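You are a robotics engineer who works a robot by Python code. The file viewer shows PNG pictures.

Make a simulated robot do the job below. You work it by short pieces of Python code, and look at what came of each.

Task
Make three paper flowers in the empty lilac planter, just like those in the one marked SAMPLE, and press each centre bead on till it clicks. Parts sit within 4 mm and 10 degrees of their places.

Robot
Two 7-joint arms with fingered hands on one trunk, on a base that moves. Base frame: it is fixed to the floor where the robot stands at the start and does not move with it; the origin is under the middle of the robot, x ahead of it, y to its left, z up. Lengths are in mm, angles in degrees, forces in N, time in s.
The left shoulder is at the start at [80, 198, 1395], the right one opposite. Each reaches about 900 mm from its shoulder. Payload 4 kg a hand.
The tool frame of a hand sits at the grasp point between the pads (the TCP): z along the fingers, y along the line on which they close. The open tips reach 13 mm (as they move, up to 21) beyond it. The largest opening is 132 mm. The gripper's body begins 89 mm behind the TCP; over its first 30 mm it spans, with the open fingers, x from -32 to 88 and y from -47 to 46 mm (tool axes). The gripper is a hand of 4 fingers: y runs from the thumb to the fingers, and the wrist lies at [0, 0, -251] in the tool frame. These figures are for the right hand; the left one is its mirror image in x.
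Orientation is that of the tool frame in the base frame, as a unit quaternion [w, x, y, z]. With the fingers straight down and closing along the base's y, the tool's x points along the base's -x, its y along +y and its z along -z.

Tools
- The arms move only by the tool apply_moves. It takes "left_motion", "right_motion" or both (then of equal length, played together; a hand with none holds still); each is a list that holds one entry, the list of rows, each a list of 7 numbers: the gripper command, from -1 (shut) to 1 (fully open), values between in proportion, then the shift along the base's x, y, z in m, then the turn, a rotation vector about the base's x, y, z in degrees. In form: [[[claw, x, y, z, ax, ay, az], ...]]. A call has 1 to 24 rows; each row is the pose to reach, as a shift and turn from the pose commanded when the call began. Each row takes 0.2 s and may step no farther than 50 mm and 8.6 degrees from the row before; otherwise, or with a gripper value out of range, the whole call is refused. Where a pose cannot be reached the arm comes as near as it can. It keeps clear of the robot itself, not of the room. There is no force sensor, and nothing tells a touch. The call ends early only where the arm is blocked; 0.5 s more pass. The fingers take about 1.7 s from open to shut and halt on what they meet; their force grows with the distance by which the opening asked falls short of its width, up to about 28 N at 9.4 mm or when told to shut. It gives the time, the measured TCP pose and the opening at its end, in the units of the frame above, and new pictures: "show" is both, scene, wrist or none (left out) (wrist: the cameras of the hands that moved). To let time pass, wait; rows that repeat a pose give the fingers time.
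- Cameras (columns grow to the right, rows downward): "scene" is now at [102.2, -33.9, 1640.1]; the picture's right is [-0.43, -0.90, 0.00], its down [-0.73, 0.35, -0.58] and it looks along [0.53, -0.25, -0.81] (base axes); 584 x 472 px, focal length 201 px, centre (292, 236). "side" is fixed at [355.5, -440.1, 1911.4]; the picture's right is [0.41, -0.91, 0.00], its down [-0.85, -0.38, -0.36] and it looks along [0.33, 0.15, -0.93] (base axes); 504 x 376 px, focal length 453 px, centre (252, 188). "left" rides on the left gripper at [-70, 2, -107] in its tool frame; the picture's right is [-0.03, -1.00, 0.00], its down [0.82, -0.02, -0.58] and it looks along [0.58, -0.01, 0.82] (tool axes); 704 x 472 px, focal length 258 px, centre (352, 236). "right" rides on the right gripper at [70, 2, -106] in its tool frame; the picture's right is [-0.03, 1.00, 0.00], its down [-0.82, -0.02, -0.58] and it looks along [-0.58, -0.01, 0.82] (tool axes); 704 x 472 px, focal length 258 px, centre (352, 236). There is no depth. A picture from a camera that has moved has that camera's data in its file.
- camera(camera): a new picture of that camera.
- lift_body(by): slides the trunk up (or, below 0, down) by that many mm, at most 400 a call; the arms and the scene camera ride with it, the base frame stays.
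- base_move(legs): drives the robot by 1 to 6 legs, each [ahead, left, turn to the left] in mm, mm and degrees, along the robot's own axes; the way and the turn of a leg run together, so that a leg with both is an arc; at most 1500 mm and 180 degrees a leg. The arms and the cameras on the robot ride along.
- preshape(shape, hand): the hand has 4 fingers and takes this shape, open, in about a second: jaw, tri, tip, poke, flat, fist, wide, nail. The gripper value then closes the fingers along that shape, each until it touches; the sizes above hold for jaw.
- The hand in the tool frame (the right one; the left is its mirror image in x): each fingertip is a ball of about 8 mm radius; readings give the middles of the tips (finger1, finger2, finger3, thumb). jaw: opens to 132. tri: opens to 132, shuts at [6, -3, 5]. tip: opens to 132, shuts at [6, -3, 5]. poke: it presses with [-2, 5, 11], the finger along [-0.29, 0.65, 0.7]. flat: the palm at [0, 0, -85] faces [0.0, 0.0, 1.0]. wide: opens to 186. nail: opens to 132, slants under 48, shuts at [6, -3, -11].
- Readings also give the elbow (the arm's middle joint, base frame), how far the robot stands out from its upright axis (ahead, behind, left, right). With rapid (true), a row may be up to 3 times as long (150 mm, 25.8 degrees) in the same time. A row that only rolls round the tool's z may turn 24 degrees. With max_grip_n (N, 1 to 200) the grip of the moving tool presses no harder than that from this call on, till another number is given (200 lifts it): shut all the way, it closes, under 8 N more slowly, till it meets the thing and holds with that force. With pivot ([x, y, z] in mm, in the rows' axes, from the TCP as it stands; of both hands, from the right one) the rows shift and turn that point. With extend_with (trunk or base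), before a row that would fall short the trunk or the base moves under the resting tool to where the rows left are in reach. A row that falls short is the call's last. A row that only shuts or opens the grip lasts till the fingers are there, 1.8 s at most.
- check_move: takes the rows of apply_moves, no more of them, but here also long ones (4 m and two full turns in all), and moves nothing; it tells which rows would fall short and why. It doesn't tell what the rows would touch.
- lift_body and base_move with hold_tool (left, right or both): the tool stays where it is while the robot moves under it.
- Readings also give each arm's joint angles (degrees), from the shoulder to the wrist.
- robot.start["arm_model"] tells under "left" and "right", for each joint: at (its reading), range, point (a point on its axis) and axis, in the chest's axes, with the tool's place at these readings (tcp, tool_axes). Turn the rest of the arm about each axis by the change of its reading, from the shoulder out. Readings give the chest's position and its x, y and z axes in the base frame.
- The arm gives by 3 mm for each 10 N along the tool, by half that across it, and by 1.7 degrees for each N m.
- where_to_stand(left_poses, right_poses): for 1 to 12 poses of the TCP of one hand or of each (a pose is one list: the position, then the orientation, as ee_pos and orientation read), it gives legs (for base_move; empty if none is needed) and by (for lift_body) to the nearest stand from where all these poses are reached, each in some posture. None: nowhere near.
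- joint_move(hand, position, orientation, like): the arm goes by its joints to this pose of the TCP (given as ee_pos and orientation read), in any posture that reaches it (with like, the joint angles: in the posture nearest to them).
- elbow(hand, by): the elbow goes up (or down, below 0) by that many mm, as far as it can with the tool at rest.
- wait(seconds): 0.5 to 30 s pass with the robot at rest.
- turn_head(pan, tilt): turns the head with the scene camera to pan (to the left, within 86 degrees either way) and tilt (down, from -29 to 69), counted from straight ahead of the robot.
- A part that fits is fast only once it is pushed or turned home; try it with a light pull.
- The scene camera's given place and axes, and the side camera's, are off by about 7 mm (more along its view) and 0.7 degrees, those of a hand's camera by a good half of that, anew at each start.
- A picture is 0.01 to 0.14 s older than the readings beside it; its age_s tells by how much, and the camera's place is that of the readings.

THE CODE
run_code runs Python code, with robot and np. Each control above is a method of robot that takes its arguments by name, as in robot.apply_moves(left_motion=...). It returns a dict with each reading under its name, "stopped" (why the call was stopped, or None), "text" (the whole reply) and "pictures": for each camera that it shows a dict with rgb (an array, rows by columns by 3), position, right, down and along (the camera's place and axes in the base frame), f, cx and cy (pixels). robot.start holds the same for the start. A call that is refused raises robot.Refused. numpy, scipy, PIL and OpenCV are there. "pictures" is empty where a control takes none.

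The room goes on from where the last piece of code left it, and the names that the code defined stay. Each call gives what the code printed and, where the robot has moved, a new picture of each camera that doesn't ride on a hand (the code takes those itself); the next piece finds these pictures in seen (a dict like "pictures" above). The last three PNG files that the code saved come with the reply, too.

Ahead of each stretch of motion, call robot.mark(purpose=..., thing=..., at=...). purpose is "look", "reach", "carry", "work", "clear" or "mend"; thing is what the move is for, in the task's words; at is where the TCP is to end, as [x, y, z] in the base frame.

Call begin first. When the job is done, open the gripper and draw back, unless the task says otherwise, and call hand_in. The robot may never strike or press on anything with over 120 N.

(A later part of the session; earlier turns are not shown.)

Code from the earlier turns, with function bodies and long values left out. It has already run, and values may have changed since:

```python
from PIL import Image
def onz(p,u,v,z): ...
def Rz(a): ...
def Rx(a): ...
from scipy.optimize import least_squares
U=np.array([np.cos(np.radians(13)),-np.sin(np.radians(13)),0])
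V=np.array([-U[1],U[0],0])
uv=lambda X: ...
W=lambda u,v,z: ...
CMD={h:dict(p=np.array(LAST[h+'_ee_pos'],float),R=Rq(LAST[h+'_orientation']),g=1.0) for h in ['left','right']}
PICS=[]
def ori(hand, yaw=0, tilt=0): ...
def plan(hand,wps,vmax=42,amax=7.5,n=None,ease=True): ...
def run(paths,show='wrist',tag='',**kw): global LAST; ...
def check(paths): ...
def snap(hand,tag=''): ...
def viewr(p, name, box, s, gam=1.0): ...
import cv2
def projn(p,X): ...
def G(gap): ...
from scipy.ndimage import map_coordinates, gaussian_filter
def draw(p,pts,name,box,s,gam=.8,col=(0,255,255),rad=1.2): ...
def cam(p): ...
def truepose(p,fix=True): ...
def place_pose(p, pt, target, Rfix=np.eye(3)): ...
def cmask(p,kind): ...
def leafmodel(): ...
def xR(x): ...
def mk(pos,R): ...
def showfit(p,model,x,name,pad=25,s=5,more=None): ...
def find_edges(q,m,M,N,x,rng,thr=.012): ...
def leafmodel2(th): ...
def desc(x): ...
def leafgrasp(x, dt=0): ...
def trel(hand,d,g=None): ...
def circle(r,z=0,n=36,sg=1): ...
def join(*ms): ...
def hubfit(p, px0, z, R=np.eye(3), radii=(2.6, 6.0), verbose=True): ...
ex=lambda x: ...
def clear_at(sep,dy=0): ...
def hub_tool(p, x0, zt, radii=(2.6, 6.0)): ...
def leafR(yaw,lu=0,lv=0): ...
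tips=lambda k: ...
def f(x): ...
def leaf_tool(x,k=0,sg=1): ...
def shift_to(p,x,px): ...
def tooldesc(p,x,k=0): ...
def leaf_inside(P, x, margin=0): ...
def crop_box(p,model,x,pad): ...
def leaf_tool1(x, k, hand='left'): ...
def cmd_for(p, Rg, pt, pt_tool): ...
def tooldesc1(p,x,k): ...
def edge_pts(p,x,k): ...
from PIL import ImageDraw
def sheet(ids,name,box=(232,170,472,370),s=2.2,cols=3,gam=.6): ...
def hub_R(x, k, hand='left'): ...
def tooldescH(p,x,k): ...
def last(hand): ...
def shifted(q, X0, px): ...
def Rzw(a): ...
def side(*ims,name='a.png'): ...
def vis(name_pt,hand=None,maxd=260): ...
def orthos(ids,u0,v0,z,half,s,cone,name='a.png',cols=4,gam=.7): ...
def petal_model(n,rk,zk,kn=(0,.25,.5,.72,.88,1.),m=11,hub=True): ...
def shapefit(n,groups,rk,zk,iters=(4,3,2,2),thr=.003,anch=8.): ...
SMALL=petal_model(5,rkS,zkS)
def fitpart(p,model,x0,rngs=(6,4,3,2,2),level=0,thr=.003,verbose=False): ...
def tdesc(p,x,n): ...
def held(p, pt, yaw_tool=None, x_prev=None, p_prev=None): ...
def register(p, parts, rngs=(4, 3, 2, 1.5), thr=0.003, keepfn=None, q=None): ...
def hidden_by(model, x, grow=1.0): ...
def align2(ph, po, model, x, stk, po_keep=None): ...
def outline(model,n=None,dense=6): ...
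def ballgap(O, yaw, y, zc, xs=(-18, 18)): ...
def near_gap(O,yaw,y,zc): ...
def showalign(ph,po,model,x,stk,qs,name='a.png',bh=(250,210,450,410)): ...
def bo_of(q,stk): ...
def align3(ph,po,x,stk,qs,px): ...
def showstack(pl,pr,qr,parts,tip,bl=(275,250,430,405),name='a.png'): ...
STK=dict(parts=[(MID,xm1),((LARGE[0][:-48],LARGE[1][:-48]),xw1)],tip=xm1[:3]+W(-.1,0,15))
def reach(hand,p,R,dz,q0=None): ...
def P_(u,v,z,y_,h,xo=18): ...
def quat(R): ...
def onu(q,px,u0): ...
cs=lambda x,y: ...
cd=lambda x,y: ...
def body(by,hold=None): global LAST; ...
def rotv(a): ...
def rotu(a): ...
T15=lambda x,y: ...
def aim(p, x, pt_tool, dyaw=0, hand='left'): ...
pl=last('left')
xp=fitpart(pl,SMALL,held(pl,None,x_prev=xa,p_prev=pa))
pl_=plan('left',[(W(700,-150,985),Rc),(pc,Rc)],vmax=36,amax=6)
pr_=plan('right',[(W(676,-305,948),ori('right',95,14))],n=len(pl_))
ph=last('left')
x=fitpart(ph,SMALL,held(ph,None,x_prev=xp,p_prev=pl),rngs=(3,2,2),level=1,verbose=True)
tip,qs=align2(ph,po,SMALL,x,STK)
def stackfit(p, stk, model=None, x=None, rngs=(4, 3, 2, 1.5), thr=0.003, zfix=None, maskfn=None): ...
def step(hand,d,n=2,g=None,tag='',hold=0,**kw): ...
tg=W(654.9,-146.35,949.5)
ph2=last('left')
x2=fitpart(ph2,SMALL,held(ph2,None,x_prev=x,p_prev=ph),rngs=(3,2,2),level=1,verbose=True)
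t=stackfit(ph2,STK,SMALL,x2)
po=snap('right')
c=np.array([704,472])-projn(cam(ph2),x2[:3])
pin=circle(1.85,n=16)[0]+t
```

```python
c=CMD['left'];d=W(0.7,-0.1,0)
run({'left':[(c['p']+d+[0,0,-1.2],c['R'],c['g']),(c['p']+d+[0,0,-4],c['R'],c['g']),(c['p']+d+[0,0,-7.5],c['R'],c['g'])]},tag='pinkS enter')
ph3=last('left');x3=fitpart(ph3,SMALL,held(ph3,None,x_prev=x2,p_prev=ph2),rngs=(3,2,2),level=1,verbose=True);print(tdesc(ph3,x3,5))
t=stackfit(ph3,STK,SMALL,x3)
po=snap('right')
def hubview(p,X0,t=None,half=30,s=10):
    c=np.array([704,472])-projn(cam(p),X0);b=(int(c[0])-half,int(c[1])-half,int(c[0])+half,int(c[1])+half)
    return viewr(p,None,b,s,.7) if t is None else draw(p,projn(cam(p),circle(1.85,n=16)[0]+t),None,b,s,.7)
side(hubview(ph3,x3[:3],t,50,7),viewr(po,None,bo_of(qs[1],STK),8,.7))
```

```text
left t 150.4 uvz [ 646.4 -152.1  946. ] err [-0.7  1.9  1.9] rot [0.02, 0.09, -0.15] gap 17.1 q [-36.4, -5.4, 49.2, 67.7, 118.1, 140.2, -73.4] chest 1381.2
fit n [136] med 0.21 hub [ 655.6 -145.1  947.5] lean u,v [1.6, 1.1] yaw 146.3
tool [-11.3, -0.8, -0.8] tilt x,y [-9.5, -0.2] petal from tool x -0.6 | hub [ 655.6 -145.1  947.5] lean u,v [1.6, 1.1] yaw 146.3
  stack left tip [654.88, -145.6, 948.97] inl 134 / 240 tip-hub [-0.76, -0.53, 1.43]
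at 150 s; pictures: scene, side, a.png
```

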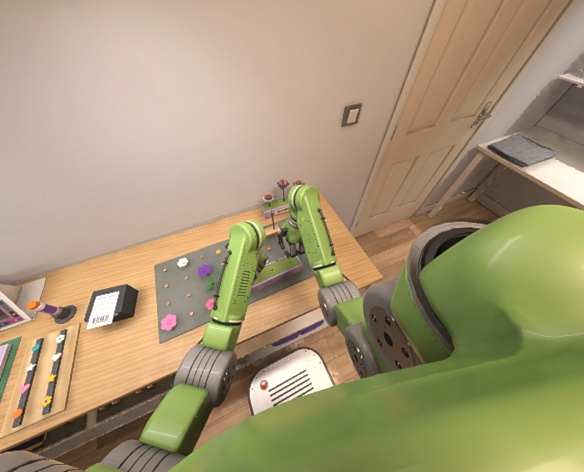

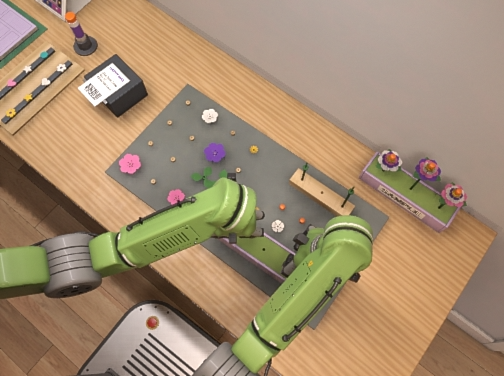

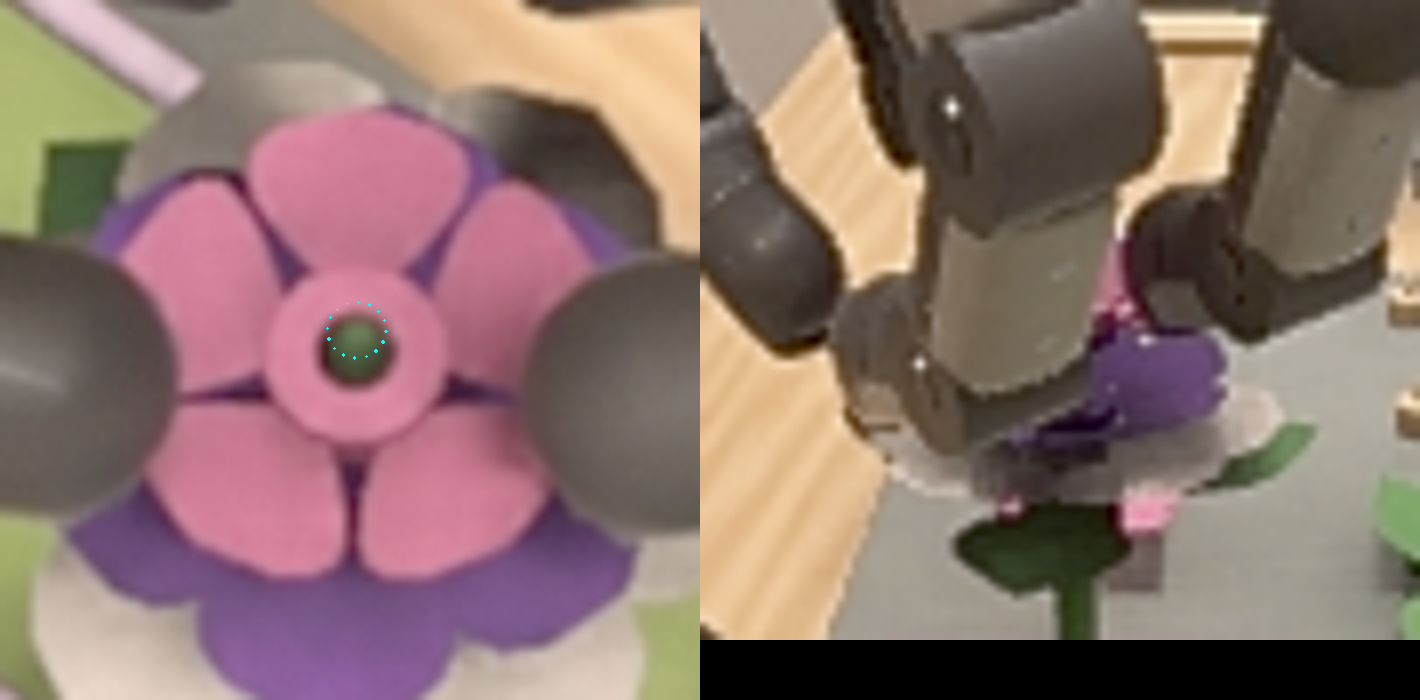

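```python
c=CMD['left'];p0=c['p']+W(-.3,-.3,0);R_=c['R'];g=c['g']
run({'left':[(p0+[0,0,-3.5],R_,g),(p0+[0,0,-7],R_,g),(p0+[0,0,-7],R_,g)]},show=None)
robot.mark(purpose='clear',thing='small pink petal layer',at=[float(a) for a in p0+[0,0,18]])
run({'left':[(p0+[0,0,-7],R_,G(31)),(p0+[0,0,-2],R_,G(31)),(p0+[0,0,10],R_,G(31)),(p0+[0,0,18],R_,G(31))]},tag='pinkS released',max_grip_n=200)
ph4=last('left');po=snap('right')
t=stackfit(ph4,STK,SMALL,mk(STK['tip']+W(.7,.4,-10),leafR(146)))
xs=fitpart(ph4,SMALL,mk(t+[0,0,-11],leafR(146)),rngs=(4,3,2,2),level=1,verbose=True)
side(showfit(ph4,SMALL,xs,None,pad=50,s=5,more=[t]),viewr(po,None,bo_of(qs[1],STK),10,.7))
```

```text
left t 151.1 uvz [ 645.3 -153.2  939. ] err [-1.5  1.1  1.9] rot [0.04, -0.03, -0.15] gap 17.1 q [-36.5, -5.2, 47.9, 68.1, 119.1, 138.9, -72.2] chest 1381.2
left t 153.0 uvz [ 645.8 -152.1  963.6] err [-1.   2.2  1.5] rot [-0.07, -0.05, -0.16] gap 30.1 q [-36.5, -6.5, 53.3, 66.7, 115.0, 144.2, -76.6] chest 1381.1
  stack left tip [654.41, -145.82, 948.02] inl 186 / 259 tip-hub [-0.36, -0.08, 10.03]
fit n [158] med 0.12 hub [ 655.4 -144.9  940.2] lean u,v [0.1, 0.1] yaw 147.5
at 153 s; pictures: scene, side, a.png
```

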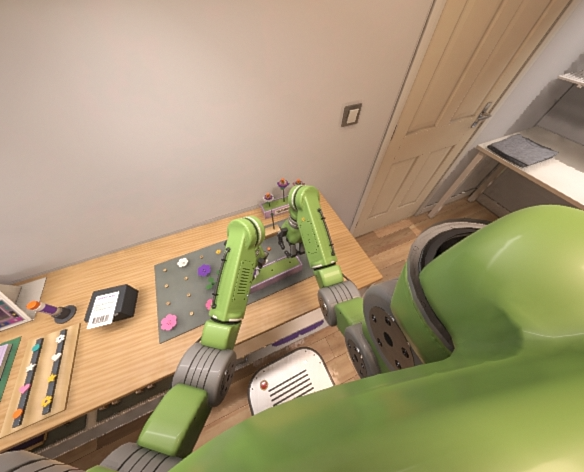

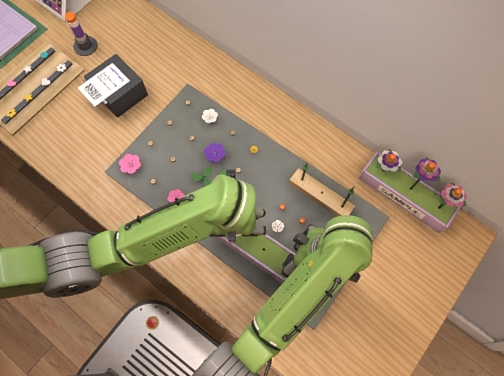

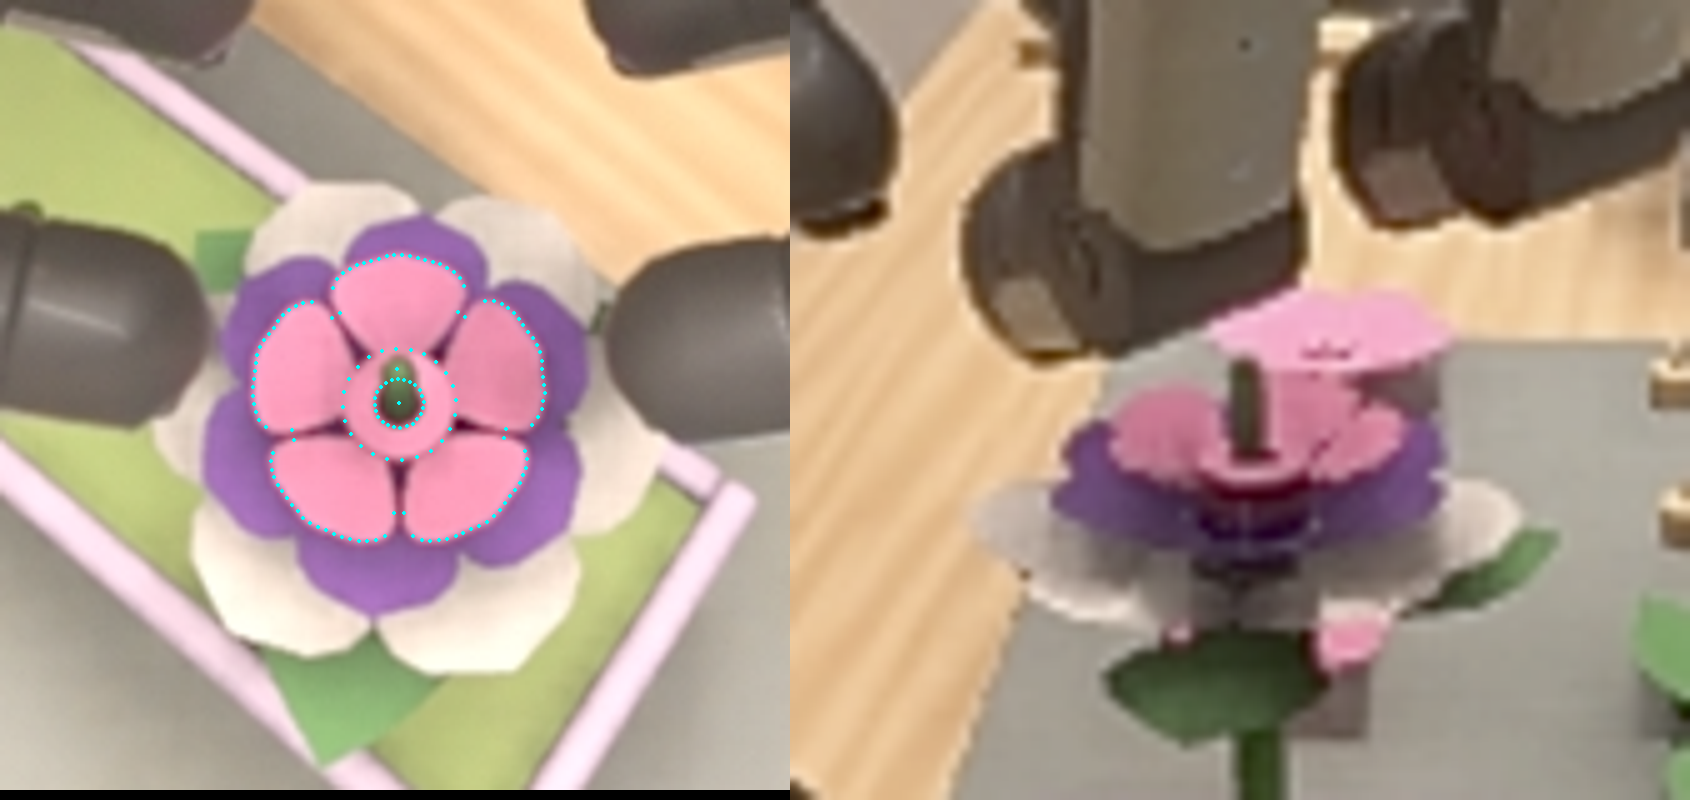

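```python
STK=dict(parts=[(SMALL,mk(onz(cam(ph4),*projn(cam(ph4),xs[:3]),t[2]-11),xR(xs)))]+[(m,mk(x_[:3]+t-STK['tip'],xR(x_))) for m,x_ in STK['parts']],tip=t)
tp,Rt=truepose(po);hy=tp+Rt@np.array([18.5,-.7,-2.7])
print([ (p['i'],p['tag']) for p in PICS if p['hand']=='right'])
side(hubview(po,hy,hy,40,10))
```

```text
[(0, 'start'), (2, 'sample'), (3, 'sample_tip'), (4, 'hover1'), (6, 'pre_short'), (7, 'grip_short'), (8, 'over_h1'), (10, 'over_h1b'), (11, 'over_h1c'), (13, 'over_h1d'), (15, 'in_h1'), (17, 'home_h1'), (19, 'open_h1'), (21, 'pre_l3'), (26, 'up_l3'), (28, 'slip'), (31, 'letdown'), (33, 'pre_l3b'), (36, 'nail30'), (42, 'at_l2'), (49, 'up_l2'), (51, 'pre_y3'), (52, 'at_y3'), (53, 'grip_y3'), (54, 'grip_y3'), (55, 'up_y3'), (62, 'y3 held'), (66, ''), (67, 'l1 over'), (70, ''), (74, ''), (76, ''), (83, 'l1 beside'), (85, 'l1 enter'), (87, 'l1 on'), (90, 'l1 released'), (97, 'wL over'), (99, ''), (101, 'wL released'), (104, ''), (106, 'wL done'), (114, 'pM over'), (116, ''), (118, 'pM released'), (119, 'pS high'), (126, 'pinkS hover'), (129, ''), (131, ''), (133, '')]
at 153 s; pictures: a.png
```

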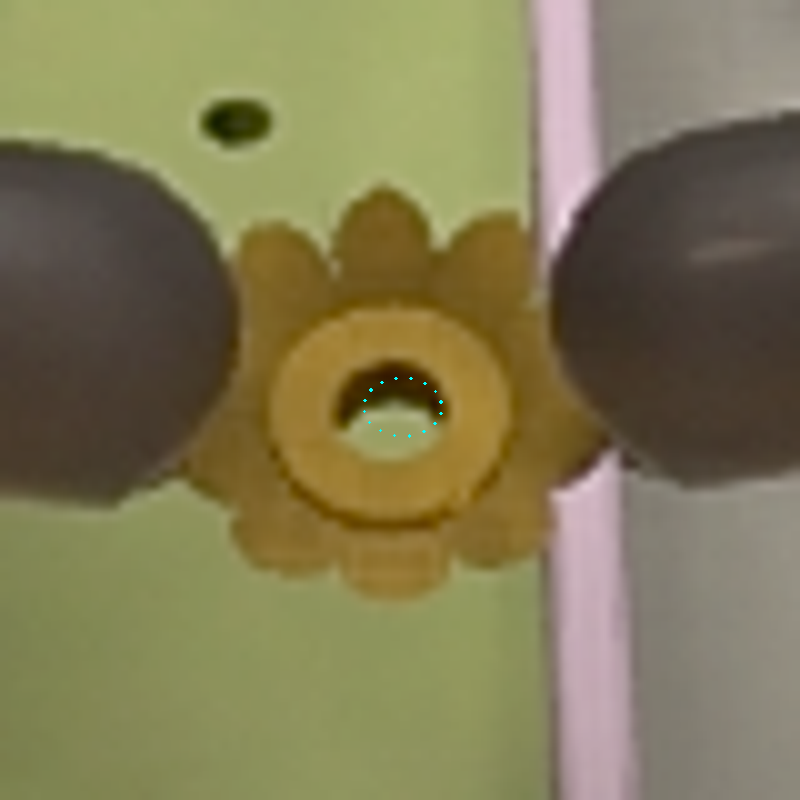

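```python
print(vis(W(734.5,-143.7,831.5),maxd=230)); print(vis(W(869,-39,831.5),maxd=260))
for i in (51,52): print(i,uv(PICS[i]['tp']),np.degrees(np.arctan2(-PICS[i]['tR'][:,0]@V,-PICS[i]['tR'][:,0]@U)))
ids=[a for a,d,e in vis(W(734.5,-143.7,831.5),maxd=230)][:12]
orthos(ids,734.5,-143.7,831.5,16,9,0)
```

```text
[(22, 195, 41), (23, 183, 37), (24, 183, 37), (25, 201, 44), (27, 201, 44), (29, 172, 48), (30, 173, 48), (32, 164, 40), (34, 150, 38), (35, 153, 38), (58, 209, 39), (59, 209, 39), (78, 216, 31), (79, 214, 29), (80, 212, 29), (81, 216, 32), (91, 226, 33), (92, 212, 28), (93, 212, 28), (94, 212, 28), (95, 226, 34), (96, 223, 74), (98, 213, 73), (102, 207, 73), (103, 202, 79), (107, 199, 37), (108, 191, 35), (109, 192, 35), (110, 192, 35), (111, 197, 37), (112, 197, 37), (121, 211, 37), (122, 201, 31), (123, 201, 31), (124, 203, 32), (125, 205, 33)]
[(22, 202, 39), (25, 211, 41), (27, 211, 41), (29, 183, 44), (30, 184, 44)]
51 [ 805.4 -381.   845.7] 64.9513842002992
52 [ 810.7 -381.4  827.2] 47.079102352273765
at 153 s; pictures: a.png
```

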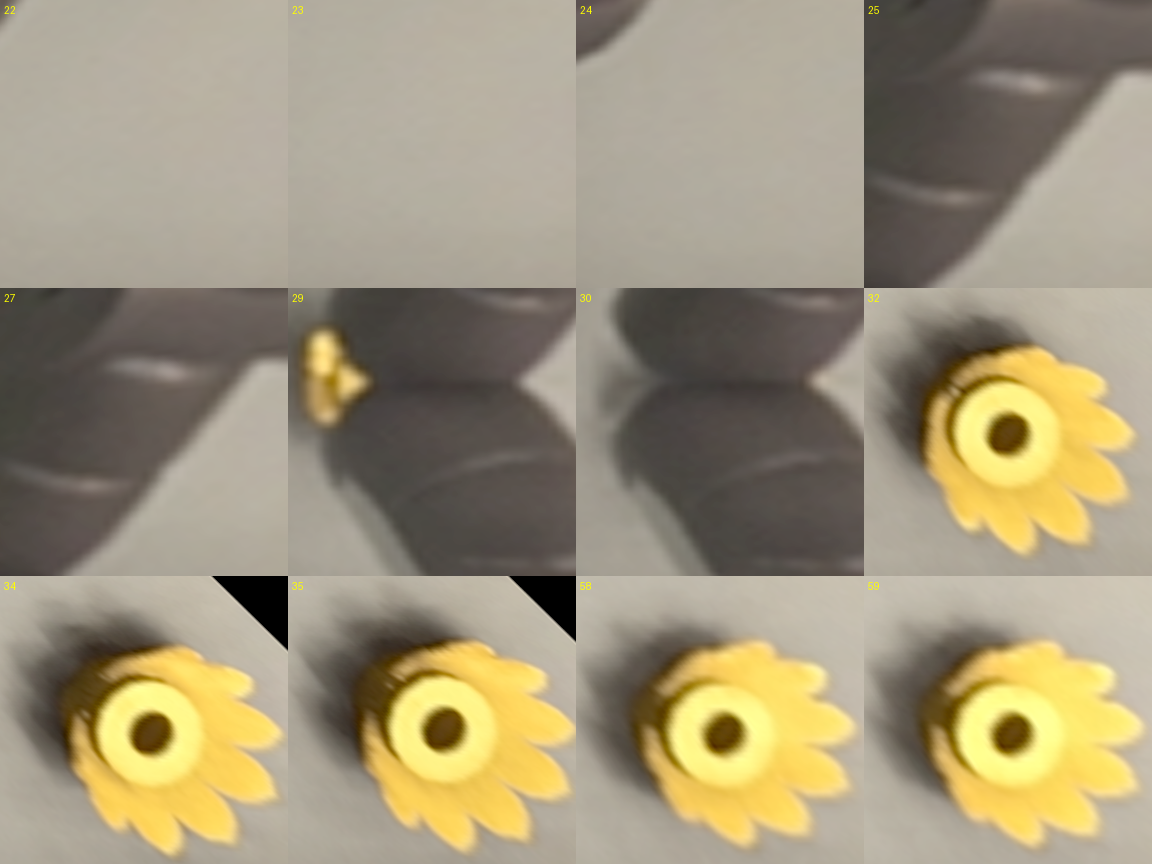

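```python
HUBR=5.6
def petal_model(n,rk,zk,kn=(0,.25,.5,.72,.88,1.),m=None,hub=True):
    m=m or (11 if n<10 else 5)
    h=np.pi/n;t=np.linspace(-.93,.93,m*2) if n<10 else np.linspace(-.8,.8,m*2)
    def P(t):
        r_=np.interp(np.abs(t),kn,rk);z_=zk[0]+zk[1]*(r_-rk[0])+zk[2]*(r_*np.sin(t*h)/10)**2;return np.c_[r_*np.cos(t*h),r_*np.sin(t*h),z_]
    M0=P(t);T_=P(t+.01)-P(t-.01);N0=np.c_[T_[:,1],-T_[:,0],0*t];N0/=np.linalg.norm(N0,axis=1)[:,None]
    mod=join(*[(M0@Rz(360/n*k).T,N0@Rz(360/n*k).T) for k in range(n)])
    return join(mod,circle(2.6,sg=-1,n=24),circle(6 if n<10 else HUBR,n=24)) if hub else mod
Y0=petal_model(10,[11.3,11.1,10.7,10.1,9.5,9.0],[1.6,.5,0])
best=[]
for i in (34,108,103,102):
    p=PICS[i];c0=hubfit(p,projn(cam(p),W(734.5,-143.7,831.5)),831.5,radii=(2.6,5.6))
    x_=fitpart(p,Y0,mk(c0,leafR(0)),rngs=(3,2,2),level=1,verbose=True);best.append(showfit(p,Y0,x_,None,pad=10,s=7))
xy=fitpart(po,Y0,mk(hy,np.c_[Rt[:,0],-Rt[:,1],-Rt[:,2]]),rngs=(3,2,2),level=1,verbose=True);print(tdesc(po,xy,10))
side(*best,showfit(po,Y0,xy,None,pad=10,s=7))
```

```text
hubfit [ 733.  -144.5  831.5] edge offs px [-0.31, 0.36] med 0.18 n 72
fit n [143] med 0.6 hub [ 731.5 -146.6  830.2] lean u,v [1.1, 1.6] yaw -5.0
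hubfit [ 733.  -144.5  831.5] edge offs px [-0.55, -0.09] med 0.18 n 58
fit n [101] med 0.37 hub [ 729.6 -148.3  828.2] lean u,v [4.8, 1.1] yaw -5.6
hubfit [ 734.1 -144.5  831.5] edge offs px [-0.2, -0.04] med 0.12 n 72
fit n [148] med 0.19 hub [ 734.5 -145.   829.2] lean u,v [0.1, 0.0] yaw -6.7
hubfit [ 733.7 -144.7  831.5] edge offs px [-0.34, -0.21] med 0.09 n 72
fit n [148] med 0.2 hub [ 734.2 -145.3  830. ] lean u,v [0.0, 0.1] yaw -6.4
fit n [127] med 0.33 hub [ 679.2 -322.7  947.3] lean u,v [1.0, -13.9] yaw -84.5
tool [17.2, -0.2, -0.6] tilt x,y [-0.1, 0.2] petal from tool x -0.3 | hub [ 679.2 -322.7  947.3] lean u,v [1.0, -13.9] yaw -84.5
at 153 s; pictures: none, as the robot has not moved
```

```python
HUBR=5.5
xy0=mk(hy,xR(xy))
rk,zk,xs_,xv,vw=shapefit(10,[((34,58,108,103,102,96,121),mk(W(733.6,-144.5,831.5),leafR(-6.4)))],[11.1,10.9,10.5,9.9,9.3,8.8],[2.2,.6,0],iters=(2.5,2,1.5,1.5))
YEL=petal_model(10,rk,zk)
xy=fitpart(po,YEL,xy0,rngs=(3,2,2),level=1,verbose=True);print(tdesc(po,xy,10))
side(*[showfit(p,YEL,x_,None,pad=8,s=7) for (p,g),x_ in list(zip(vw,xv))[:4]],showfit(po,YEL,xy,None,pad=8,s=7))
```

```text
rk [11.12, 10.85, 10.53, 10.05, 9.42, 2689186434789.61] zk [2.8, 8.6, -0.1] med 0.19
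hub [ 733.5 -144.4  831.5] lean u,v [1.0, 1.6] yaw -6.8
fit n [128] med 0.21 hub [ 679.2 -323.7  947.9] lean u,v [-0.2, -14.4] yaw -84.8
tool [18.0, -0.1, -1.4] tilt x,y [0.2, 1.5] petal from tool x -0.1 | hub [ 679.2 -323.7  947.9] lean u,v [-0.2, -14.4] yaw -84.8
at 153 s; pictures: none, as the robot has not moved
```

```python
rk[5]=8.8;YEL=petal_model(10,rk,zk)
side(*[showfit(p,YEL,x_,None,pad=8,s=7) for (p,g),x_ in list(zip(vw,xv))[:4:2]],showfit(po,YEL,xy,None,pad=8,s=7))
tR=stackfit(po,STK,zfix=948.5)
for yw in (73.85,109.85):
    Rfix=leafR(yw+180)@xR(xy).T
    pc,Rc=place_pose(po,xy[:3],W(655.5,-146,961),Rfix)
    print(yw,uv(pc),reach('right',pc,Rc,0))
print(reach('left',W(676,15,940),ori('left',265,14),0),reach('left',W(660,20,930),ori('left',270,20),0))
```

```text
stack right tip [655.11, -138.25, 948.5] inl 154 / 357 
73.85 [ 658.9 -127.7  956.6] (0.0, [-26.0, 4.0, 33.0, 79.0, 107.0, 164.0, -31.0])
109.85 [ 647.7 -128.2  956.6] (0.0, [-27.0, 0.0, 38.0, 78.0, 106.0, 164.0, -67.0])
(0.0, [-1.0, -7.0, 45.0, 74.0, 135.0, 147.0, -59.0]) (0.0, [4.0, -11.0, 43.0, 79.0, 145.0, 144.0, -53.0])
at 153 s; pictures: a.png
```

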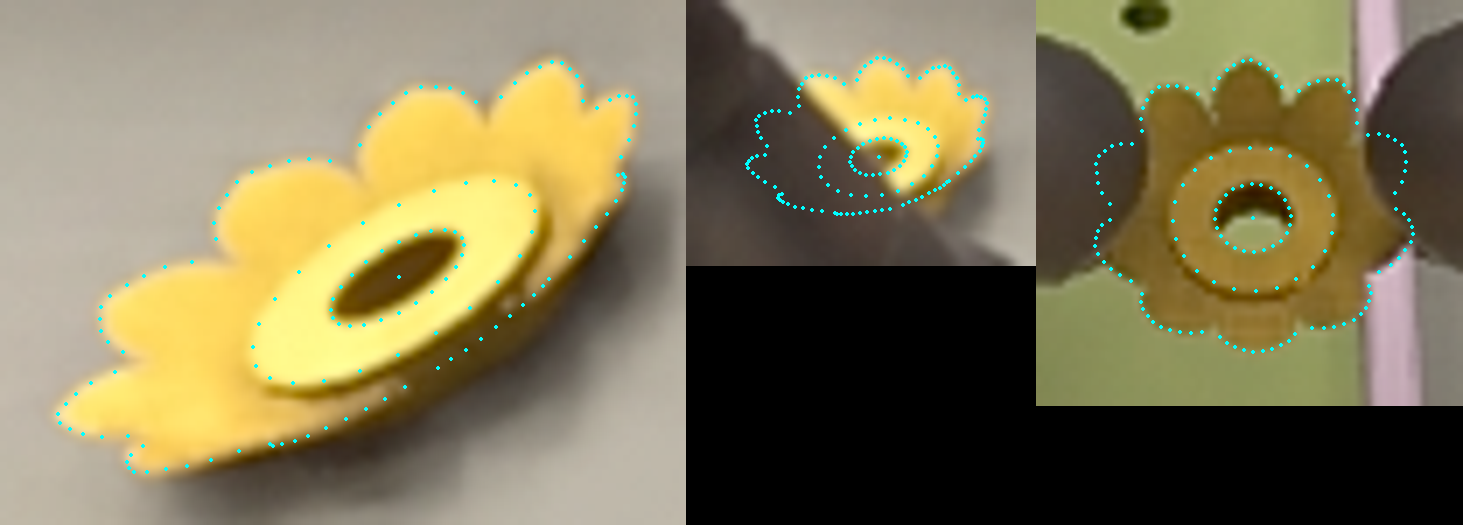

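```python
Rfix=leafR(109.85+180)@xR(xy).T
pc,Rc=place_pose(po,xy[:3],W(655.5,-146,961),Rfix)
pl_=plan('left',[(W(650,-80,966),None),(W(660,25,932),ori('left',268,18))],n=9,amax=8)
pr_=[(CMD['right']['p'],CMD['right']['R'],CMD['right']['g'])]+plan('right',[(W(664,-225,966),Rc),(pc,Rc)],n=9)
r=check({'left':pl_,'right':pr_})
if 'every row is in reach' in r['text']:
    robot.mark(purpose='carry',thing='yellow ring to the first stem',at=[float(a) for a in pc])
    run({'left':pl_,'right':pr_},tag='y3 hover')
    ph=last('right');pw=last('left')
    x=fitpart(ph,YEL,held(ph,None,x_prev=xy,p_prev=po),rngs=(3,2,2),level=1,verbose=True);print(tdesc(ph,x,10))
    t=stackfit(ph,STK,YEL,x,rngs=(8,5,3,2,1.5))
    def stackdraw(p,stk,t,extra=None,half=75,s=5):
        M=np.vstack([m[0]@xR(x_).T+x_[:3]+t-stk['tip'] for m,x_ in stk['parts']]+[circle(1.85,n=16)[0]+t]+([] if extra is None else [extra[0][0]@xR(extra[1]).T+extra[1][:3]]))
        c=np.array([704,472])-projn(cam(p),t-[0,0,8]);return draw(p,projn(cam(p),M),None,(int(c[0])-half,int(c[1])-half,int(c[0])+half,int(c[1])+half),s,.7)
    side(stackdraw(ph,STK,t,(YEL,x)),hubview(pw,STK['tip'],None,40,10))
```

```text
10 rows: every row is in reach
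left fingertips at the last pose, as now bent (base frame): [[631.0, -96.0, 938.0], [622.0, -129.0, 949.0], [667.0, -141.0, 949.0], [677.0, -108.0, 938.0]]
right fingertips at the last pose, as now bent (base frame): [[592.0, -291.0, 970.0], [589.0, -255.0, 971.0], [614.0, -252.0, 971.0], [621.0, -288.0, 970.0]]
left t 155.9 uvz [658.1  26.8 933.9] err [-1.9  1.8  1.9] rot [-0.24, -0.09, -0.29] gap 30.2 q [3.9, -10.6, 42.0, 79.8, 141.0, 146.0, -58.0] chest 1386.6
right t 155.9 uvz [ 646.6 -126.   959.5] err [-1.1  2.2  2.9] rot [0.16, -0.17, 0.11] gap 12.4 q [-27.0, -1.5, 41.0, 76.4, 109.3, 160.0, -62.9] chest 1386.6
fit n [129] med 0.2 hub [ 655.4 -144.3  962.2] lean u,v [-0.6, -0.3] yaw -69.8
tool [18.2, -0.2, -1.6] tilt x,y [0.3, 1.9] petal from tool x -0.3 | hub [ 655.4 -144.3  962.2] lean u,v [-0.6, -0.3] yaw -69.8
  stack right tip [655.92, -146.32, 951.47] inl 177 / 310 tip-hub [0.53, -2.05, -10.72]
at 156 s; pictures: scene, side, a.png
```

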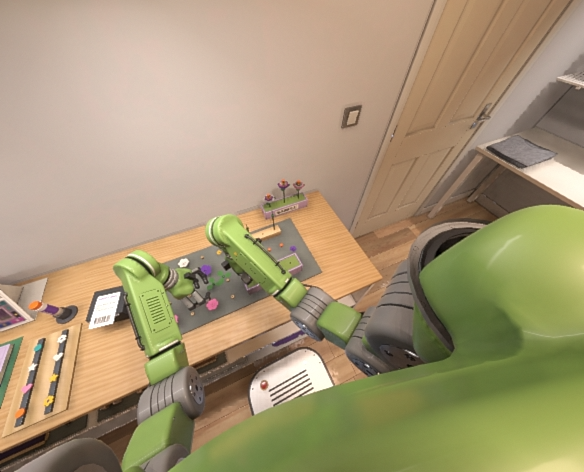

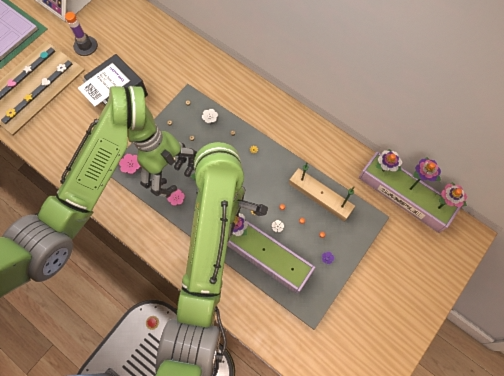

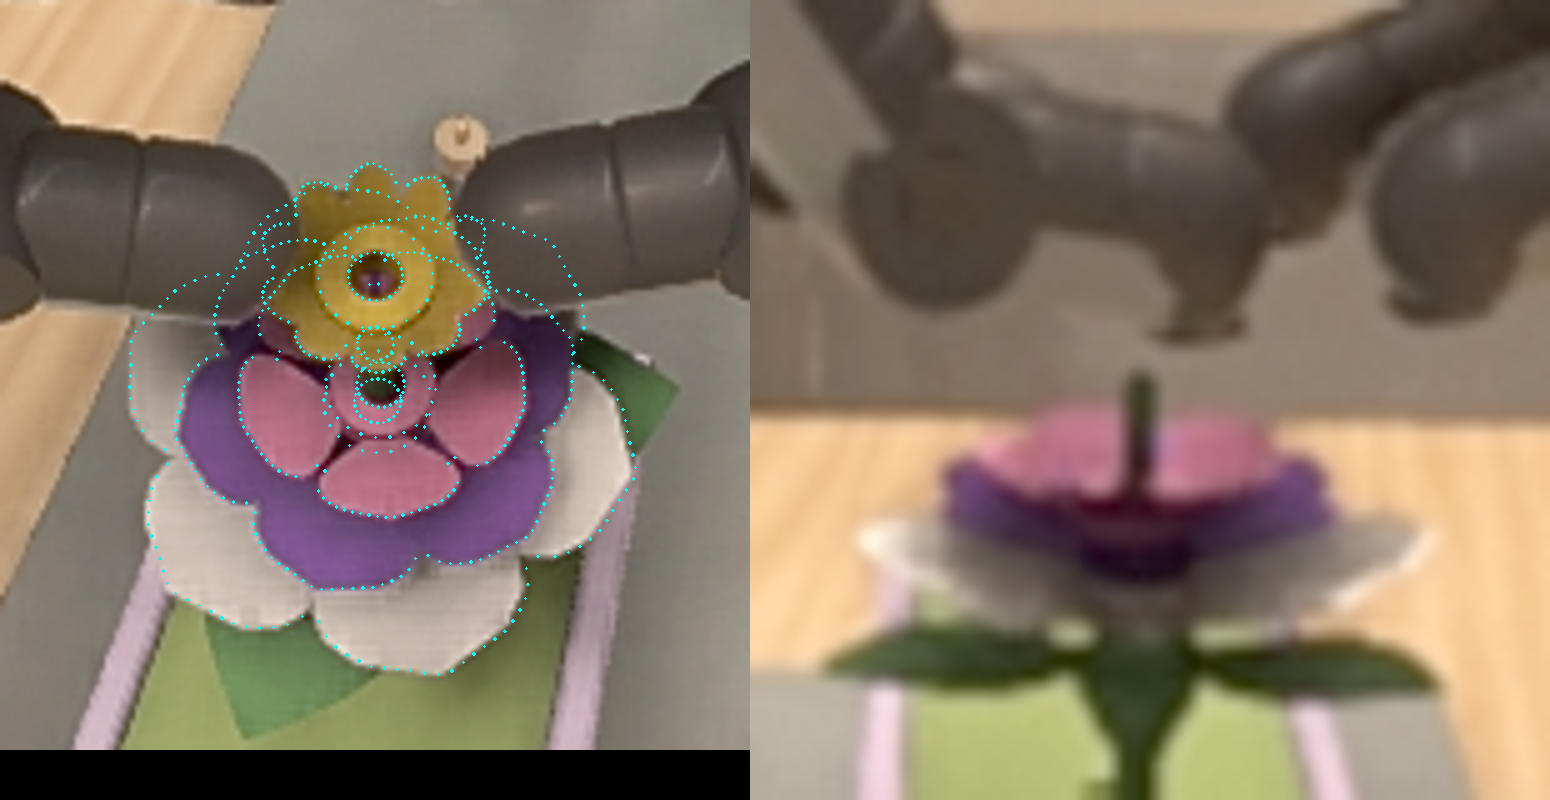

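```python
step('right',W(.35,-1.6,-6.2),n=2,tag='y3 over')
ph2=last('right');x2=fitpart(ph2,YEL,held(ph2,None,x_prev=x,p_prev=ph),rngs=(3,2,2),level=1,verbose=True);print(tdesc(ph2,x2,10))
t2=stackfit(ph2,STK,YEL,x2,rngs=(6,4,3,2,1.5))
pw=snap('left')
side(hubview(ph2,x2[:3],None,25,12),hubview(ph2,x2[:3],t2,25,12),hubview(pw,STK['tip'],None,30,10))
```

```text
right t 156.8 uvz [ 649.8 -128.7  954.6] err [1.7 1.1 4.2] rot [0.16, -0.17, 0.11] gap 12.4 q [-26.6, -1.3, 39.2, 76.6, 113.0, 155.9, -59.5] chest 1391.3
fit n [129] med 0.2 hub [ 656.2 -145.6  957.7] lean u,v [-0.5, -0.3] yaw -70.2
tool [18.1, -0.2, -1.5] tilt x,y [0.4, 1.9] petal from tool x -0.1 | hub [ 656.2 -145.6  957.7] lean u,v [-0.5, -0.3] yaw -70.2
  stack right tip [655.42, -144.98, 951.63] inl 162 / 303 tip-hub [-0.75, 0.65, -6.1]
at 157 s; pictures: scene, side, a.png
```

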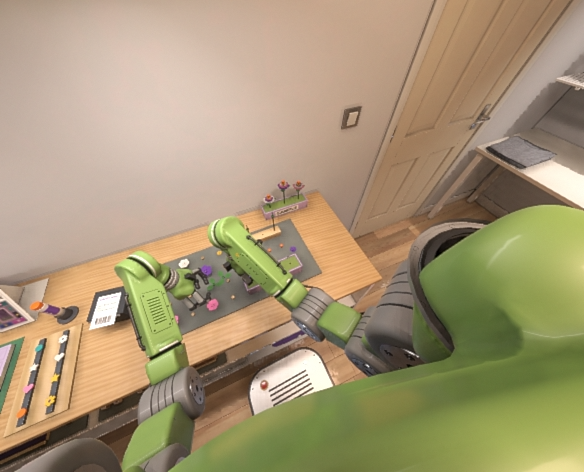

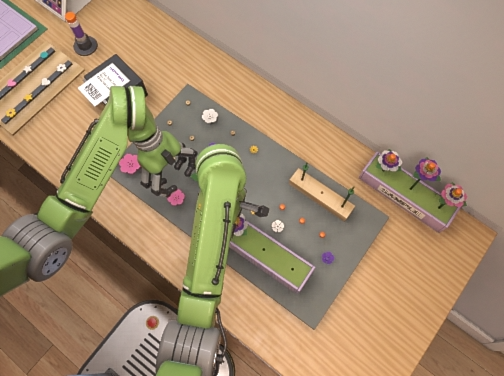

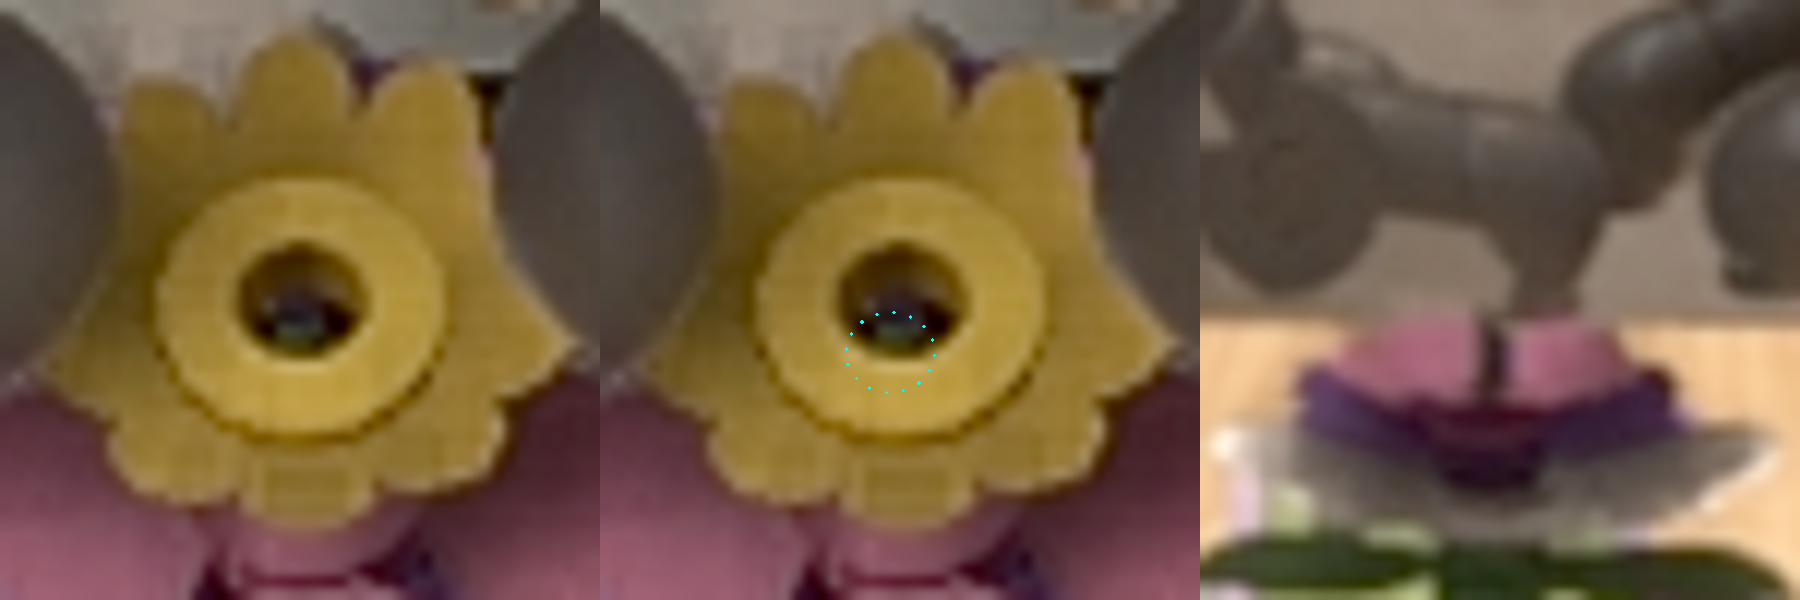

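```python
c=CMD['right'];d=W(-0.75,0.8,0)
run({'right':[(c['p']+d+[0,0,-.8],c['R'],c['g']),(c['p']+d+[0,0,-3.5],c['R'],c['g']),(c['p']+d+[0,0,-7],c['R'],c['g'])]},tag='y3 enter')
ph3=last('right');x3=fitpart(ph3,YEL,held(ph3,None,x_prev=x2,p_prev=ph2),rngs=(3,2,2),level=1,verbose=True);print(tdesc(ph3,x3,10))
t3=stackfit(ph3,STK,YEL,x3,rngs=(6,4,3,2,1.5))
pw=snap('left')
side(hubview(ph3,x3[:3],None,25,12),hubview(ph3,x3[:3],t3,25,12),hubview(pw,STK['tip'],None,30,10))
```

```text
right t 157.6 uvz [ 648.9 -129.   946.5] err [ 1.5 -0.1  3.1] rot [0.08, -0.09, 0.11] gap 12.4 q [-26.6, -0.7, 36.8, 77.6, 114.8, 153.9, -57.8] chest 1390.9
fit n [127] med 0.2 hub [ 654.7 -146.9  949.6] lean u,v [-0.3, -0.2] yaw -70.0
tool [18.6, -0.1, -2.6] tilt x,y [0.5, 1.8] petal from tool x -0.2 | hub [ 654.7 -146.9  949.6] lean u,v [-0.3, -0.2] yaw -70.0
  stack right tip [654.81, -146.03, 951.84] inl 145 / 316 tip-hub [0.13, 0.86, 2.27]
at 158 s; pictures: scene, side, a.png
```

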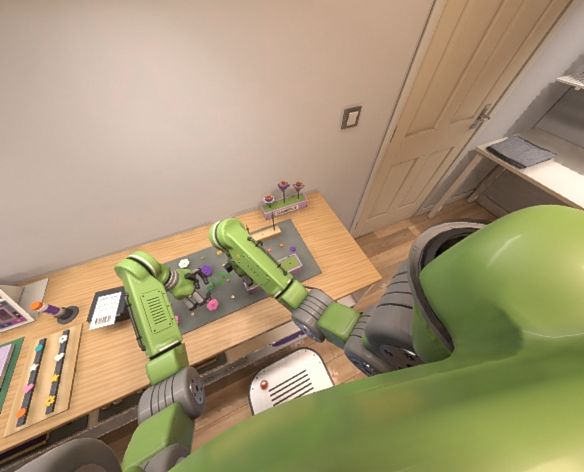

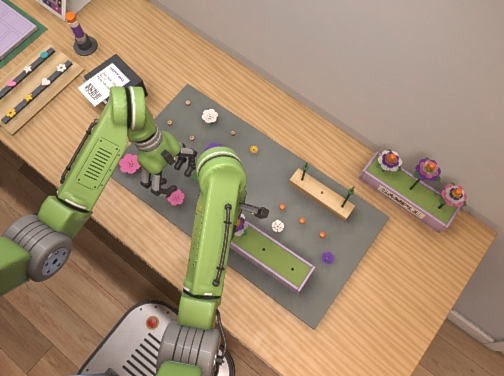

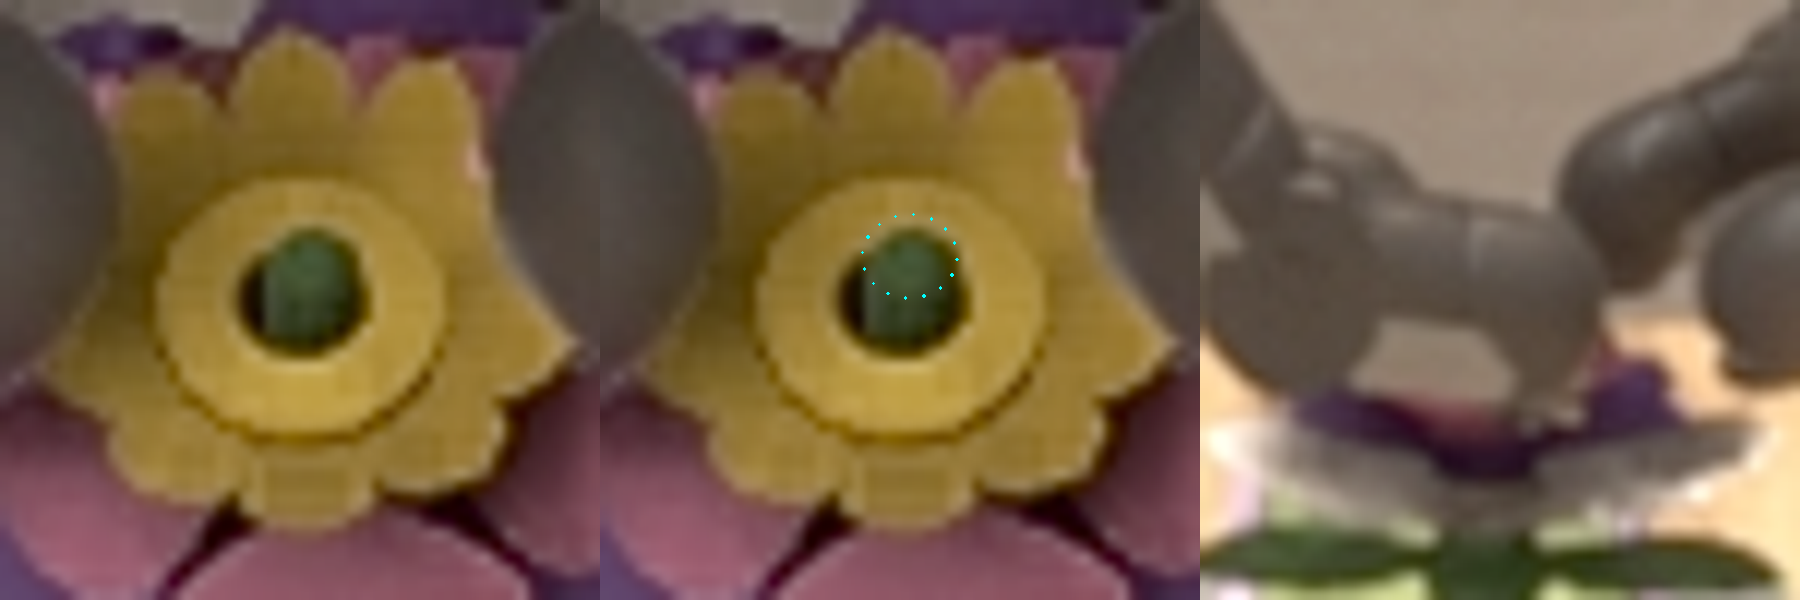

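```python
c=CMD['right'];p0=c['p']+W(.2,.1,-2.8);R_=c['R'];g=c['g']
run({'right':[(p0,R_,g),(p0,R_,g)]},show=None)
robot.mark(purpose='clear',thing='yellow ring',at=[float(a) for a in p0+[0,0,20]])
run({'right':[(p0,R_,G(25)),(p0+[0,0,5],R_,G(25)),(p0+[0,0,14],R_,G(25)),(p0+[0,0,20],R_,G(25))]},tag='y3 released',max_grip_n=200)
ph4=last('right');pw=snap('left')
t=stackfit(ph4,STK,YEL,mk(t3+[0,0,-7],leafR(-70)),rngs=(6,4,3,2,1.5))
xs=fitpart(ph4,YEL,mk(t+[0,0,-7],leafR(-70)),rngs=(4,3,2,2),level=1,verbose=True)
side(showfit(ph4,YEL,xs,None,pad=45,s=6,more=[t]),hubview(pw,STK['tip'],None,40,10))
```

```text
right t 158.4 uvz [ 649.1 -130.1  943.3] err [ 1.6 -1.2  2.7] rot [0.0, -0.18, 0.19] gap 12.4 q [-26.5, -0.5, 36.1, 77.9, 115.4, 153.1, -57.2] chest 1390.9
right t 160.4 uvz [ 650.8 -129.1  964.4] err [ 3.3 -0.2  3.8] rot [0.16, -0.17, 0.19] gap 24.2 q [-26.5, -2.2, 42.4, 75.2, 110.9, 158.3, -61.8] chest 1390.9
  stack right tip [654.59, -144.66, 952.07] inl 236 / 352 tip-hub [-0.22, 1.37, 7.23]
fit n [148] med 0.1 hub [ 654.9 -145.8  947.3] lean u,v [0.0, -0.1] yaw -69.9
at 160 s; pictures: scene, side, a.png
```

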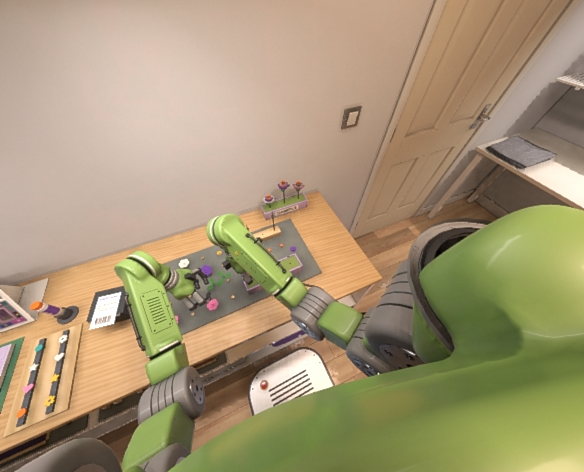

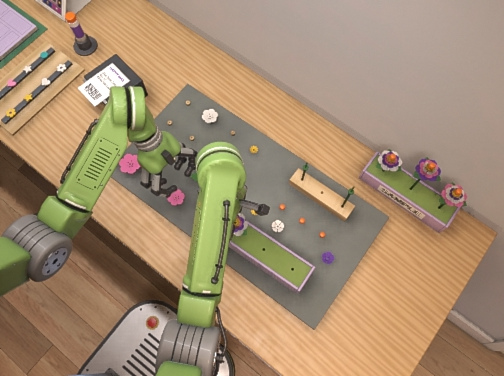

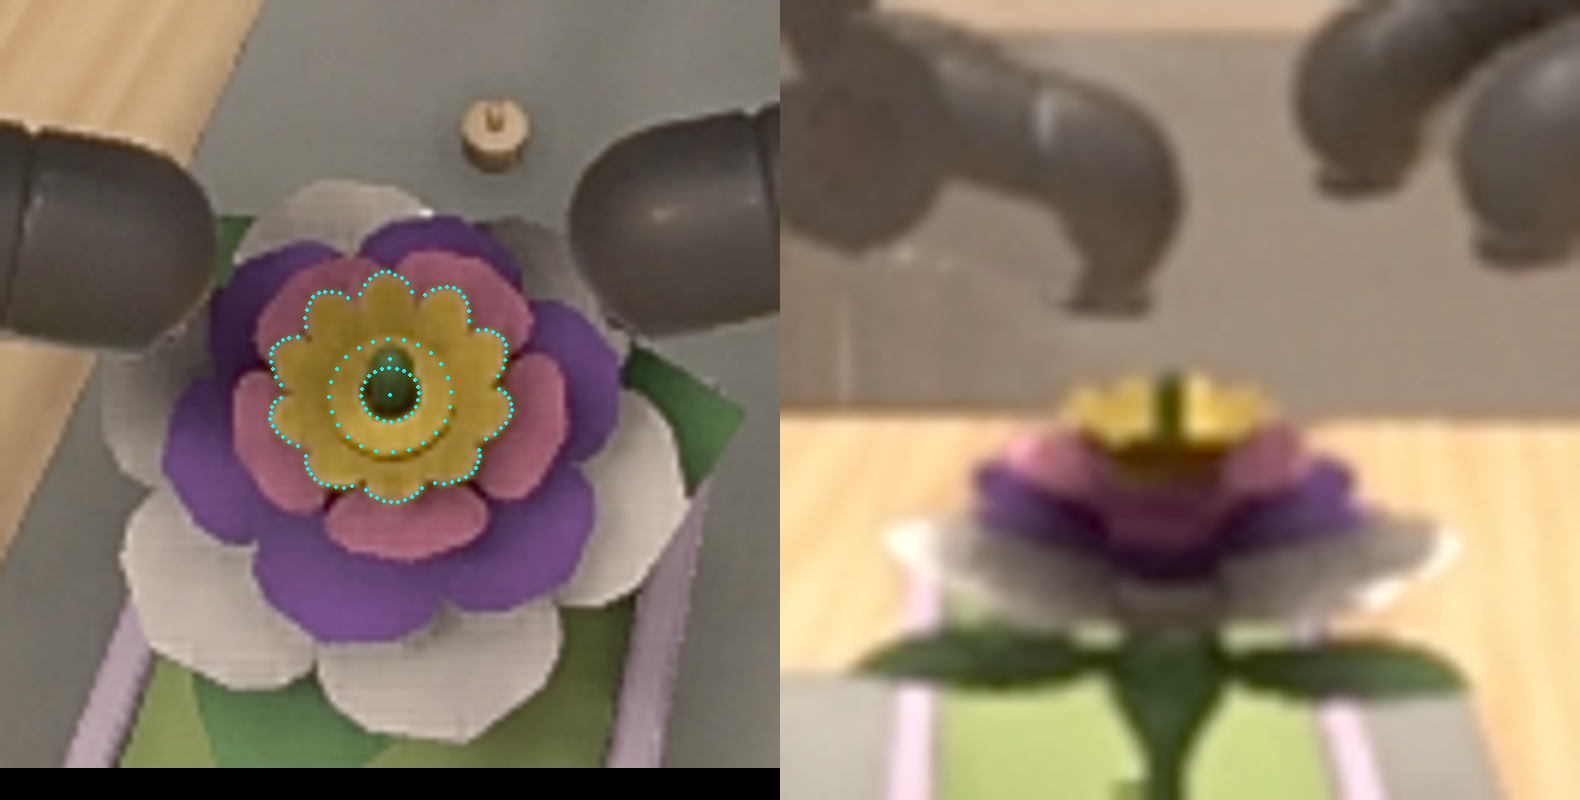

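```python
STK=dict(parts=[(YEL,mk(onz(cam(ph4),*projn(cam(ph4),xs[:3]),t[2]-7),xR(xs)))]+[(m,mk(x_[:3]+t-STK['tip'],xR(x_))) for m,x_ in STK['parts']],tip=t)
BD={'b1':W(781,-193.7,841),'b2':W(781.6,-254.3,841),'b3':W(782,-314.2,841)}
for k,v in BD.items(): print(k,[(a,PICS[a]['hand'][0],d,e) for a,d,e in vis(v,maxd=200)])
def grid(ims,cols,name='a.png'):
    w=max(a.width for a in ims);h=max(a.height for a in ims);im=Image.new('RGB',(w*min(cols,len(ims)),h*((len(ims)+cols-1)//cols)))
    for j,a in enumerate(ims): im.paste(a,(w*(j%cols),h*(j//cols)))
    im.save(name)
def lookat(p,X0,half=22,px=330,gam=.75):
    # a virtual upright camera aimed at X0; half = mm to each side
    q=cam(p);d=X0-q['position'];D=np.linalg.norm(d);d=d/D;e1=np.cross(d,[0,0,1.]);e1/=np.linalg.norm(e1);e2=np.cross(d,e1)
    s=np.linspace(-half,half,px);P=X0+s[None,:,None]*e1+s[:,None,None]*e2;uvp=projn(q,P).astype(np.float32)
    a=cv2.remap(p['rgb'],uvp[...,0]-.5,uvp[...,1]-.5,cv2.INTER_CUBIC)
    im=Image.fromarray((255*(a/255.)**gam).astype(np.uint8));ImageDraw.Draw(im).text((3,3),f"{p['i']} el {np.degrees(np.arcsin(-d[2])):.0f} az {np.degrees(np.arctan2(d@V,d@U))%360:.0f} D {D:.0f}",fill=(255,255,0));return im
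cands=sorted([(e,d,a,k) for k,v in BD.items() for a,d,e in vis(v,maxd=230)])
grid([lookat(PICS[a],BD[k]-[0,0,4]) for e,d,a,k in cands[:18]],6)
```

```text
b1 [(122, 'l', 191, 30), (123, 'l', 191, 29), (124, 'l', 192, 31), (125, 'l', 195, 31)]
b2 []
b3 [(51, 'r', 179, 41), (52, 'r', 160, 38), (53, 'r', 161, 38), (54, 'r', 161, 38), (55, 'r', 165, 40), (62, 'r', 165, 40), (66, 'r', 165, 40)]
at 160 s; pictures: a.png
```

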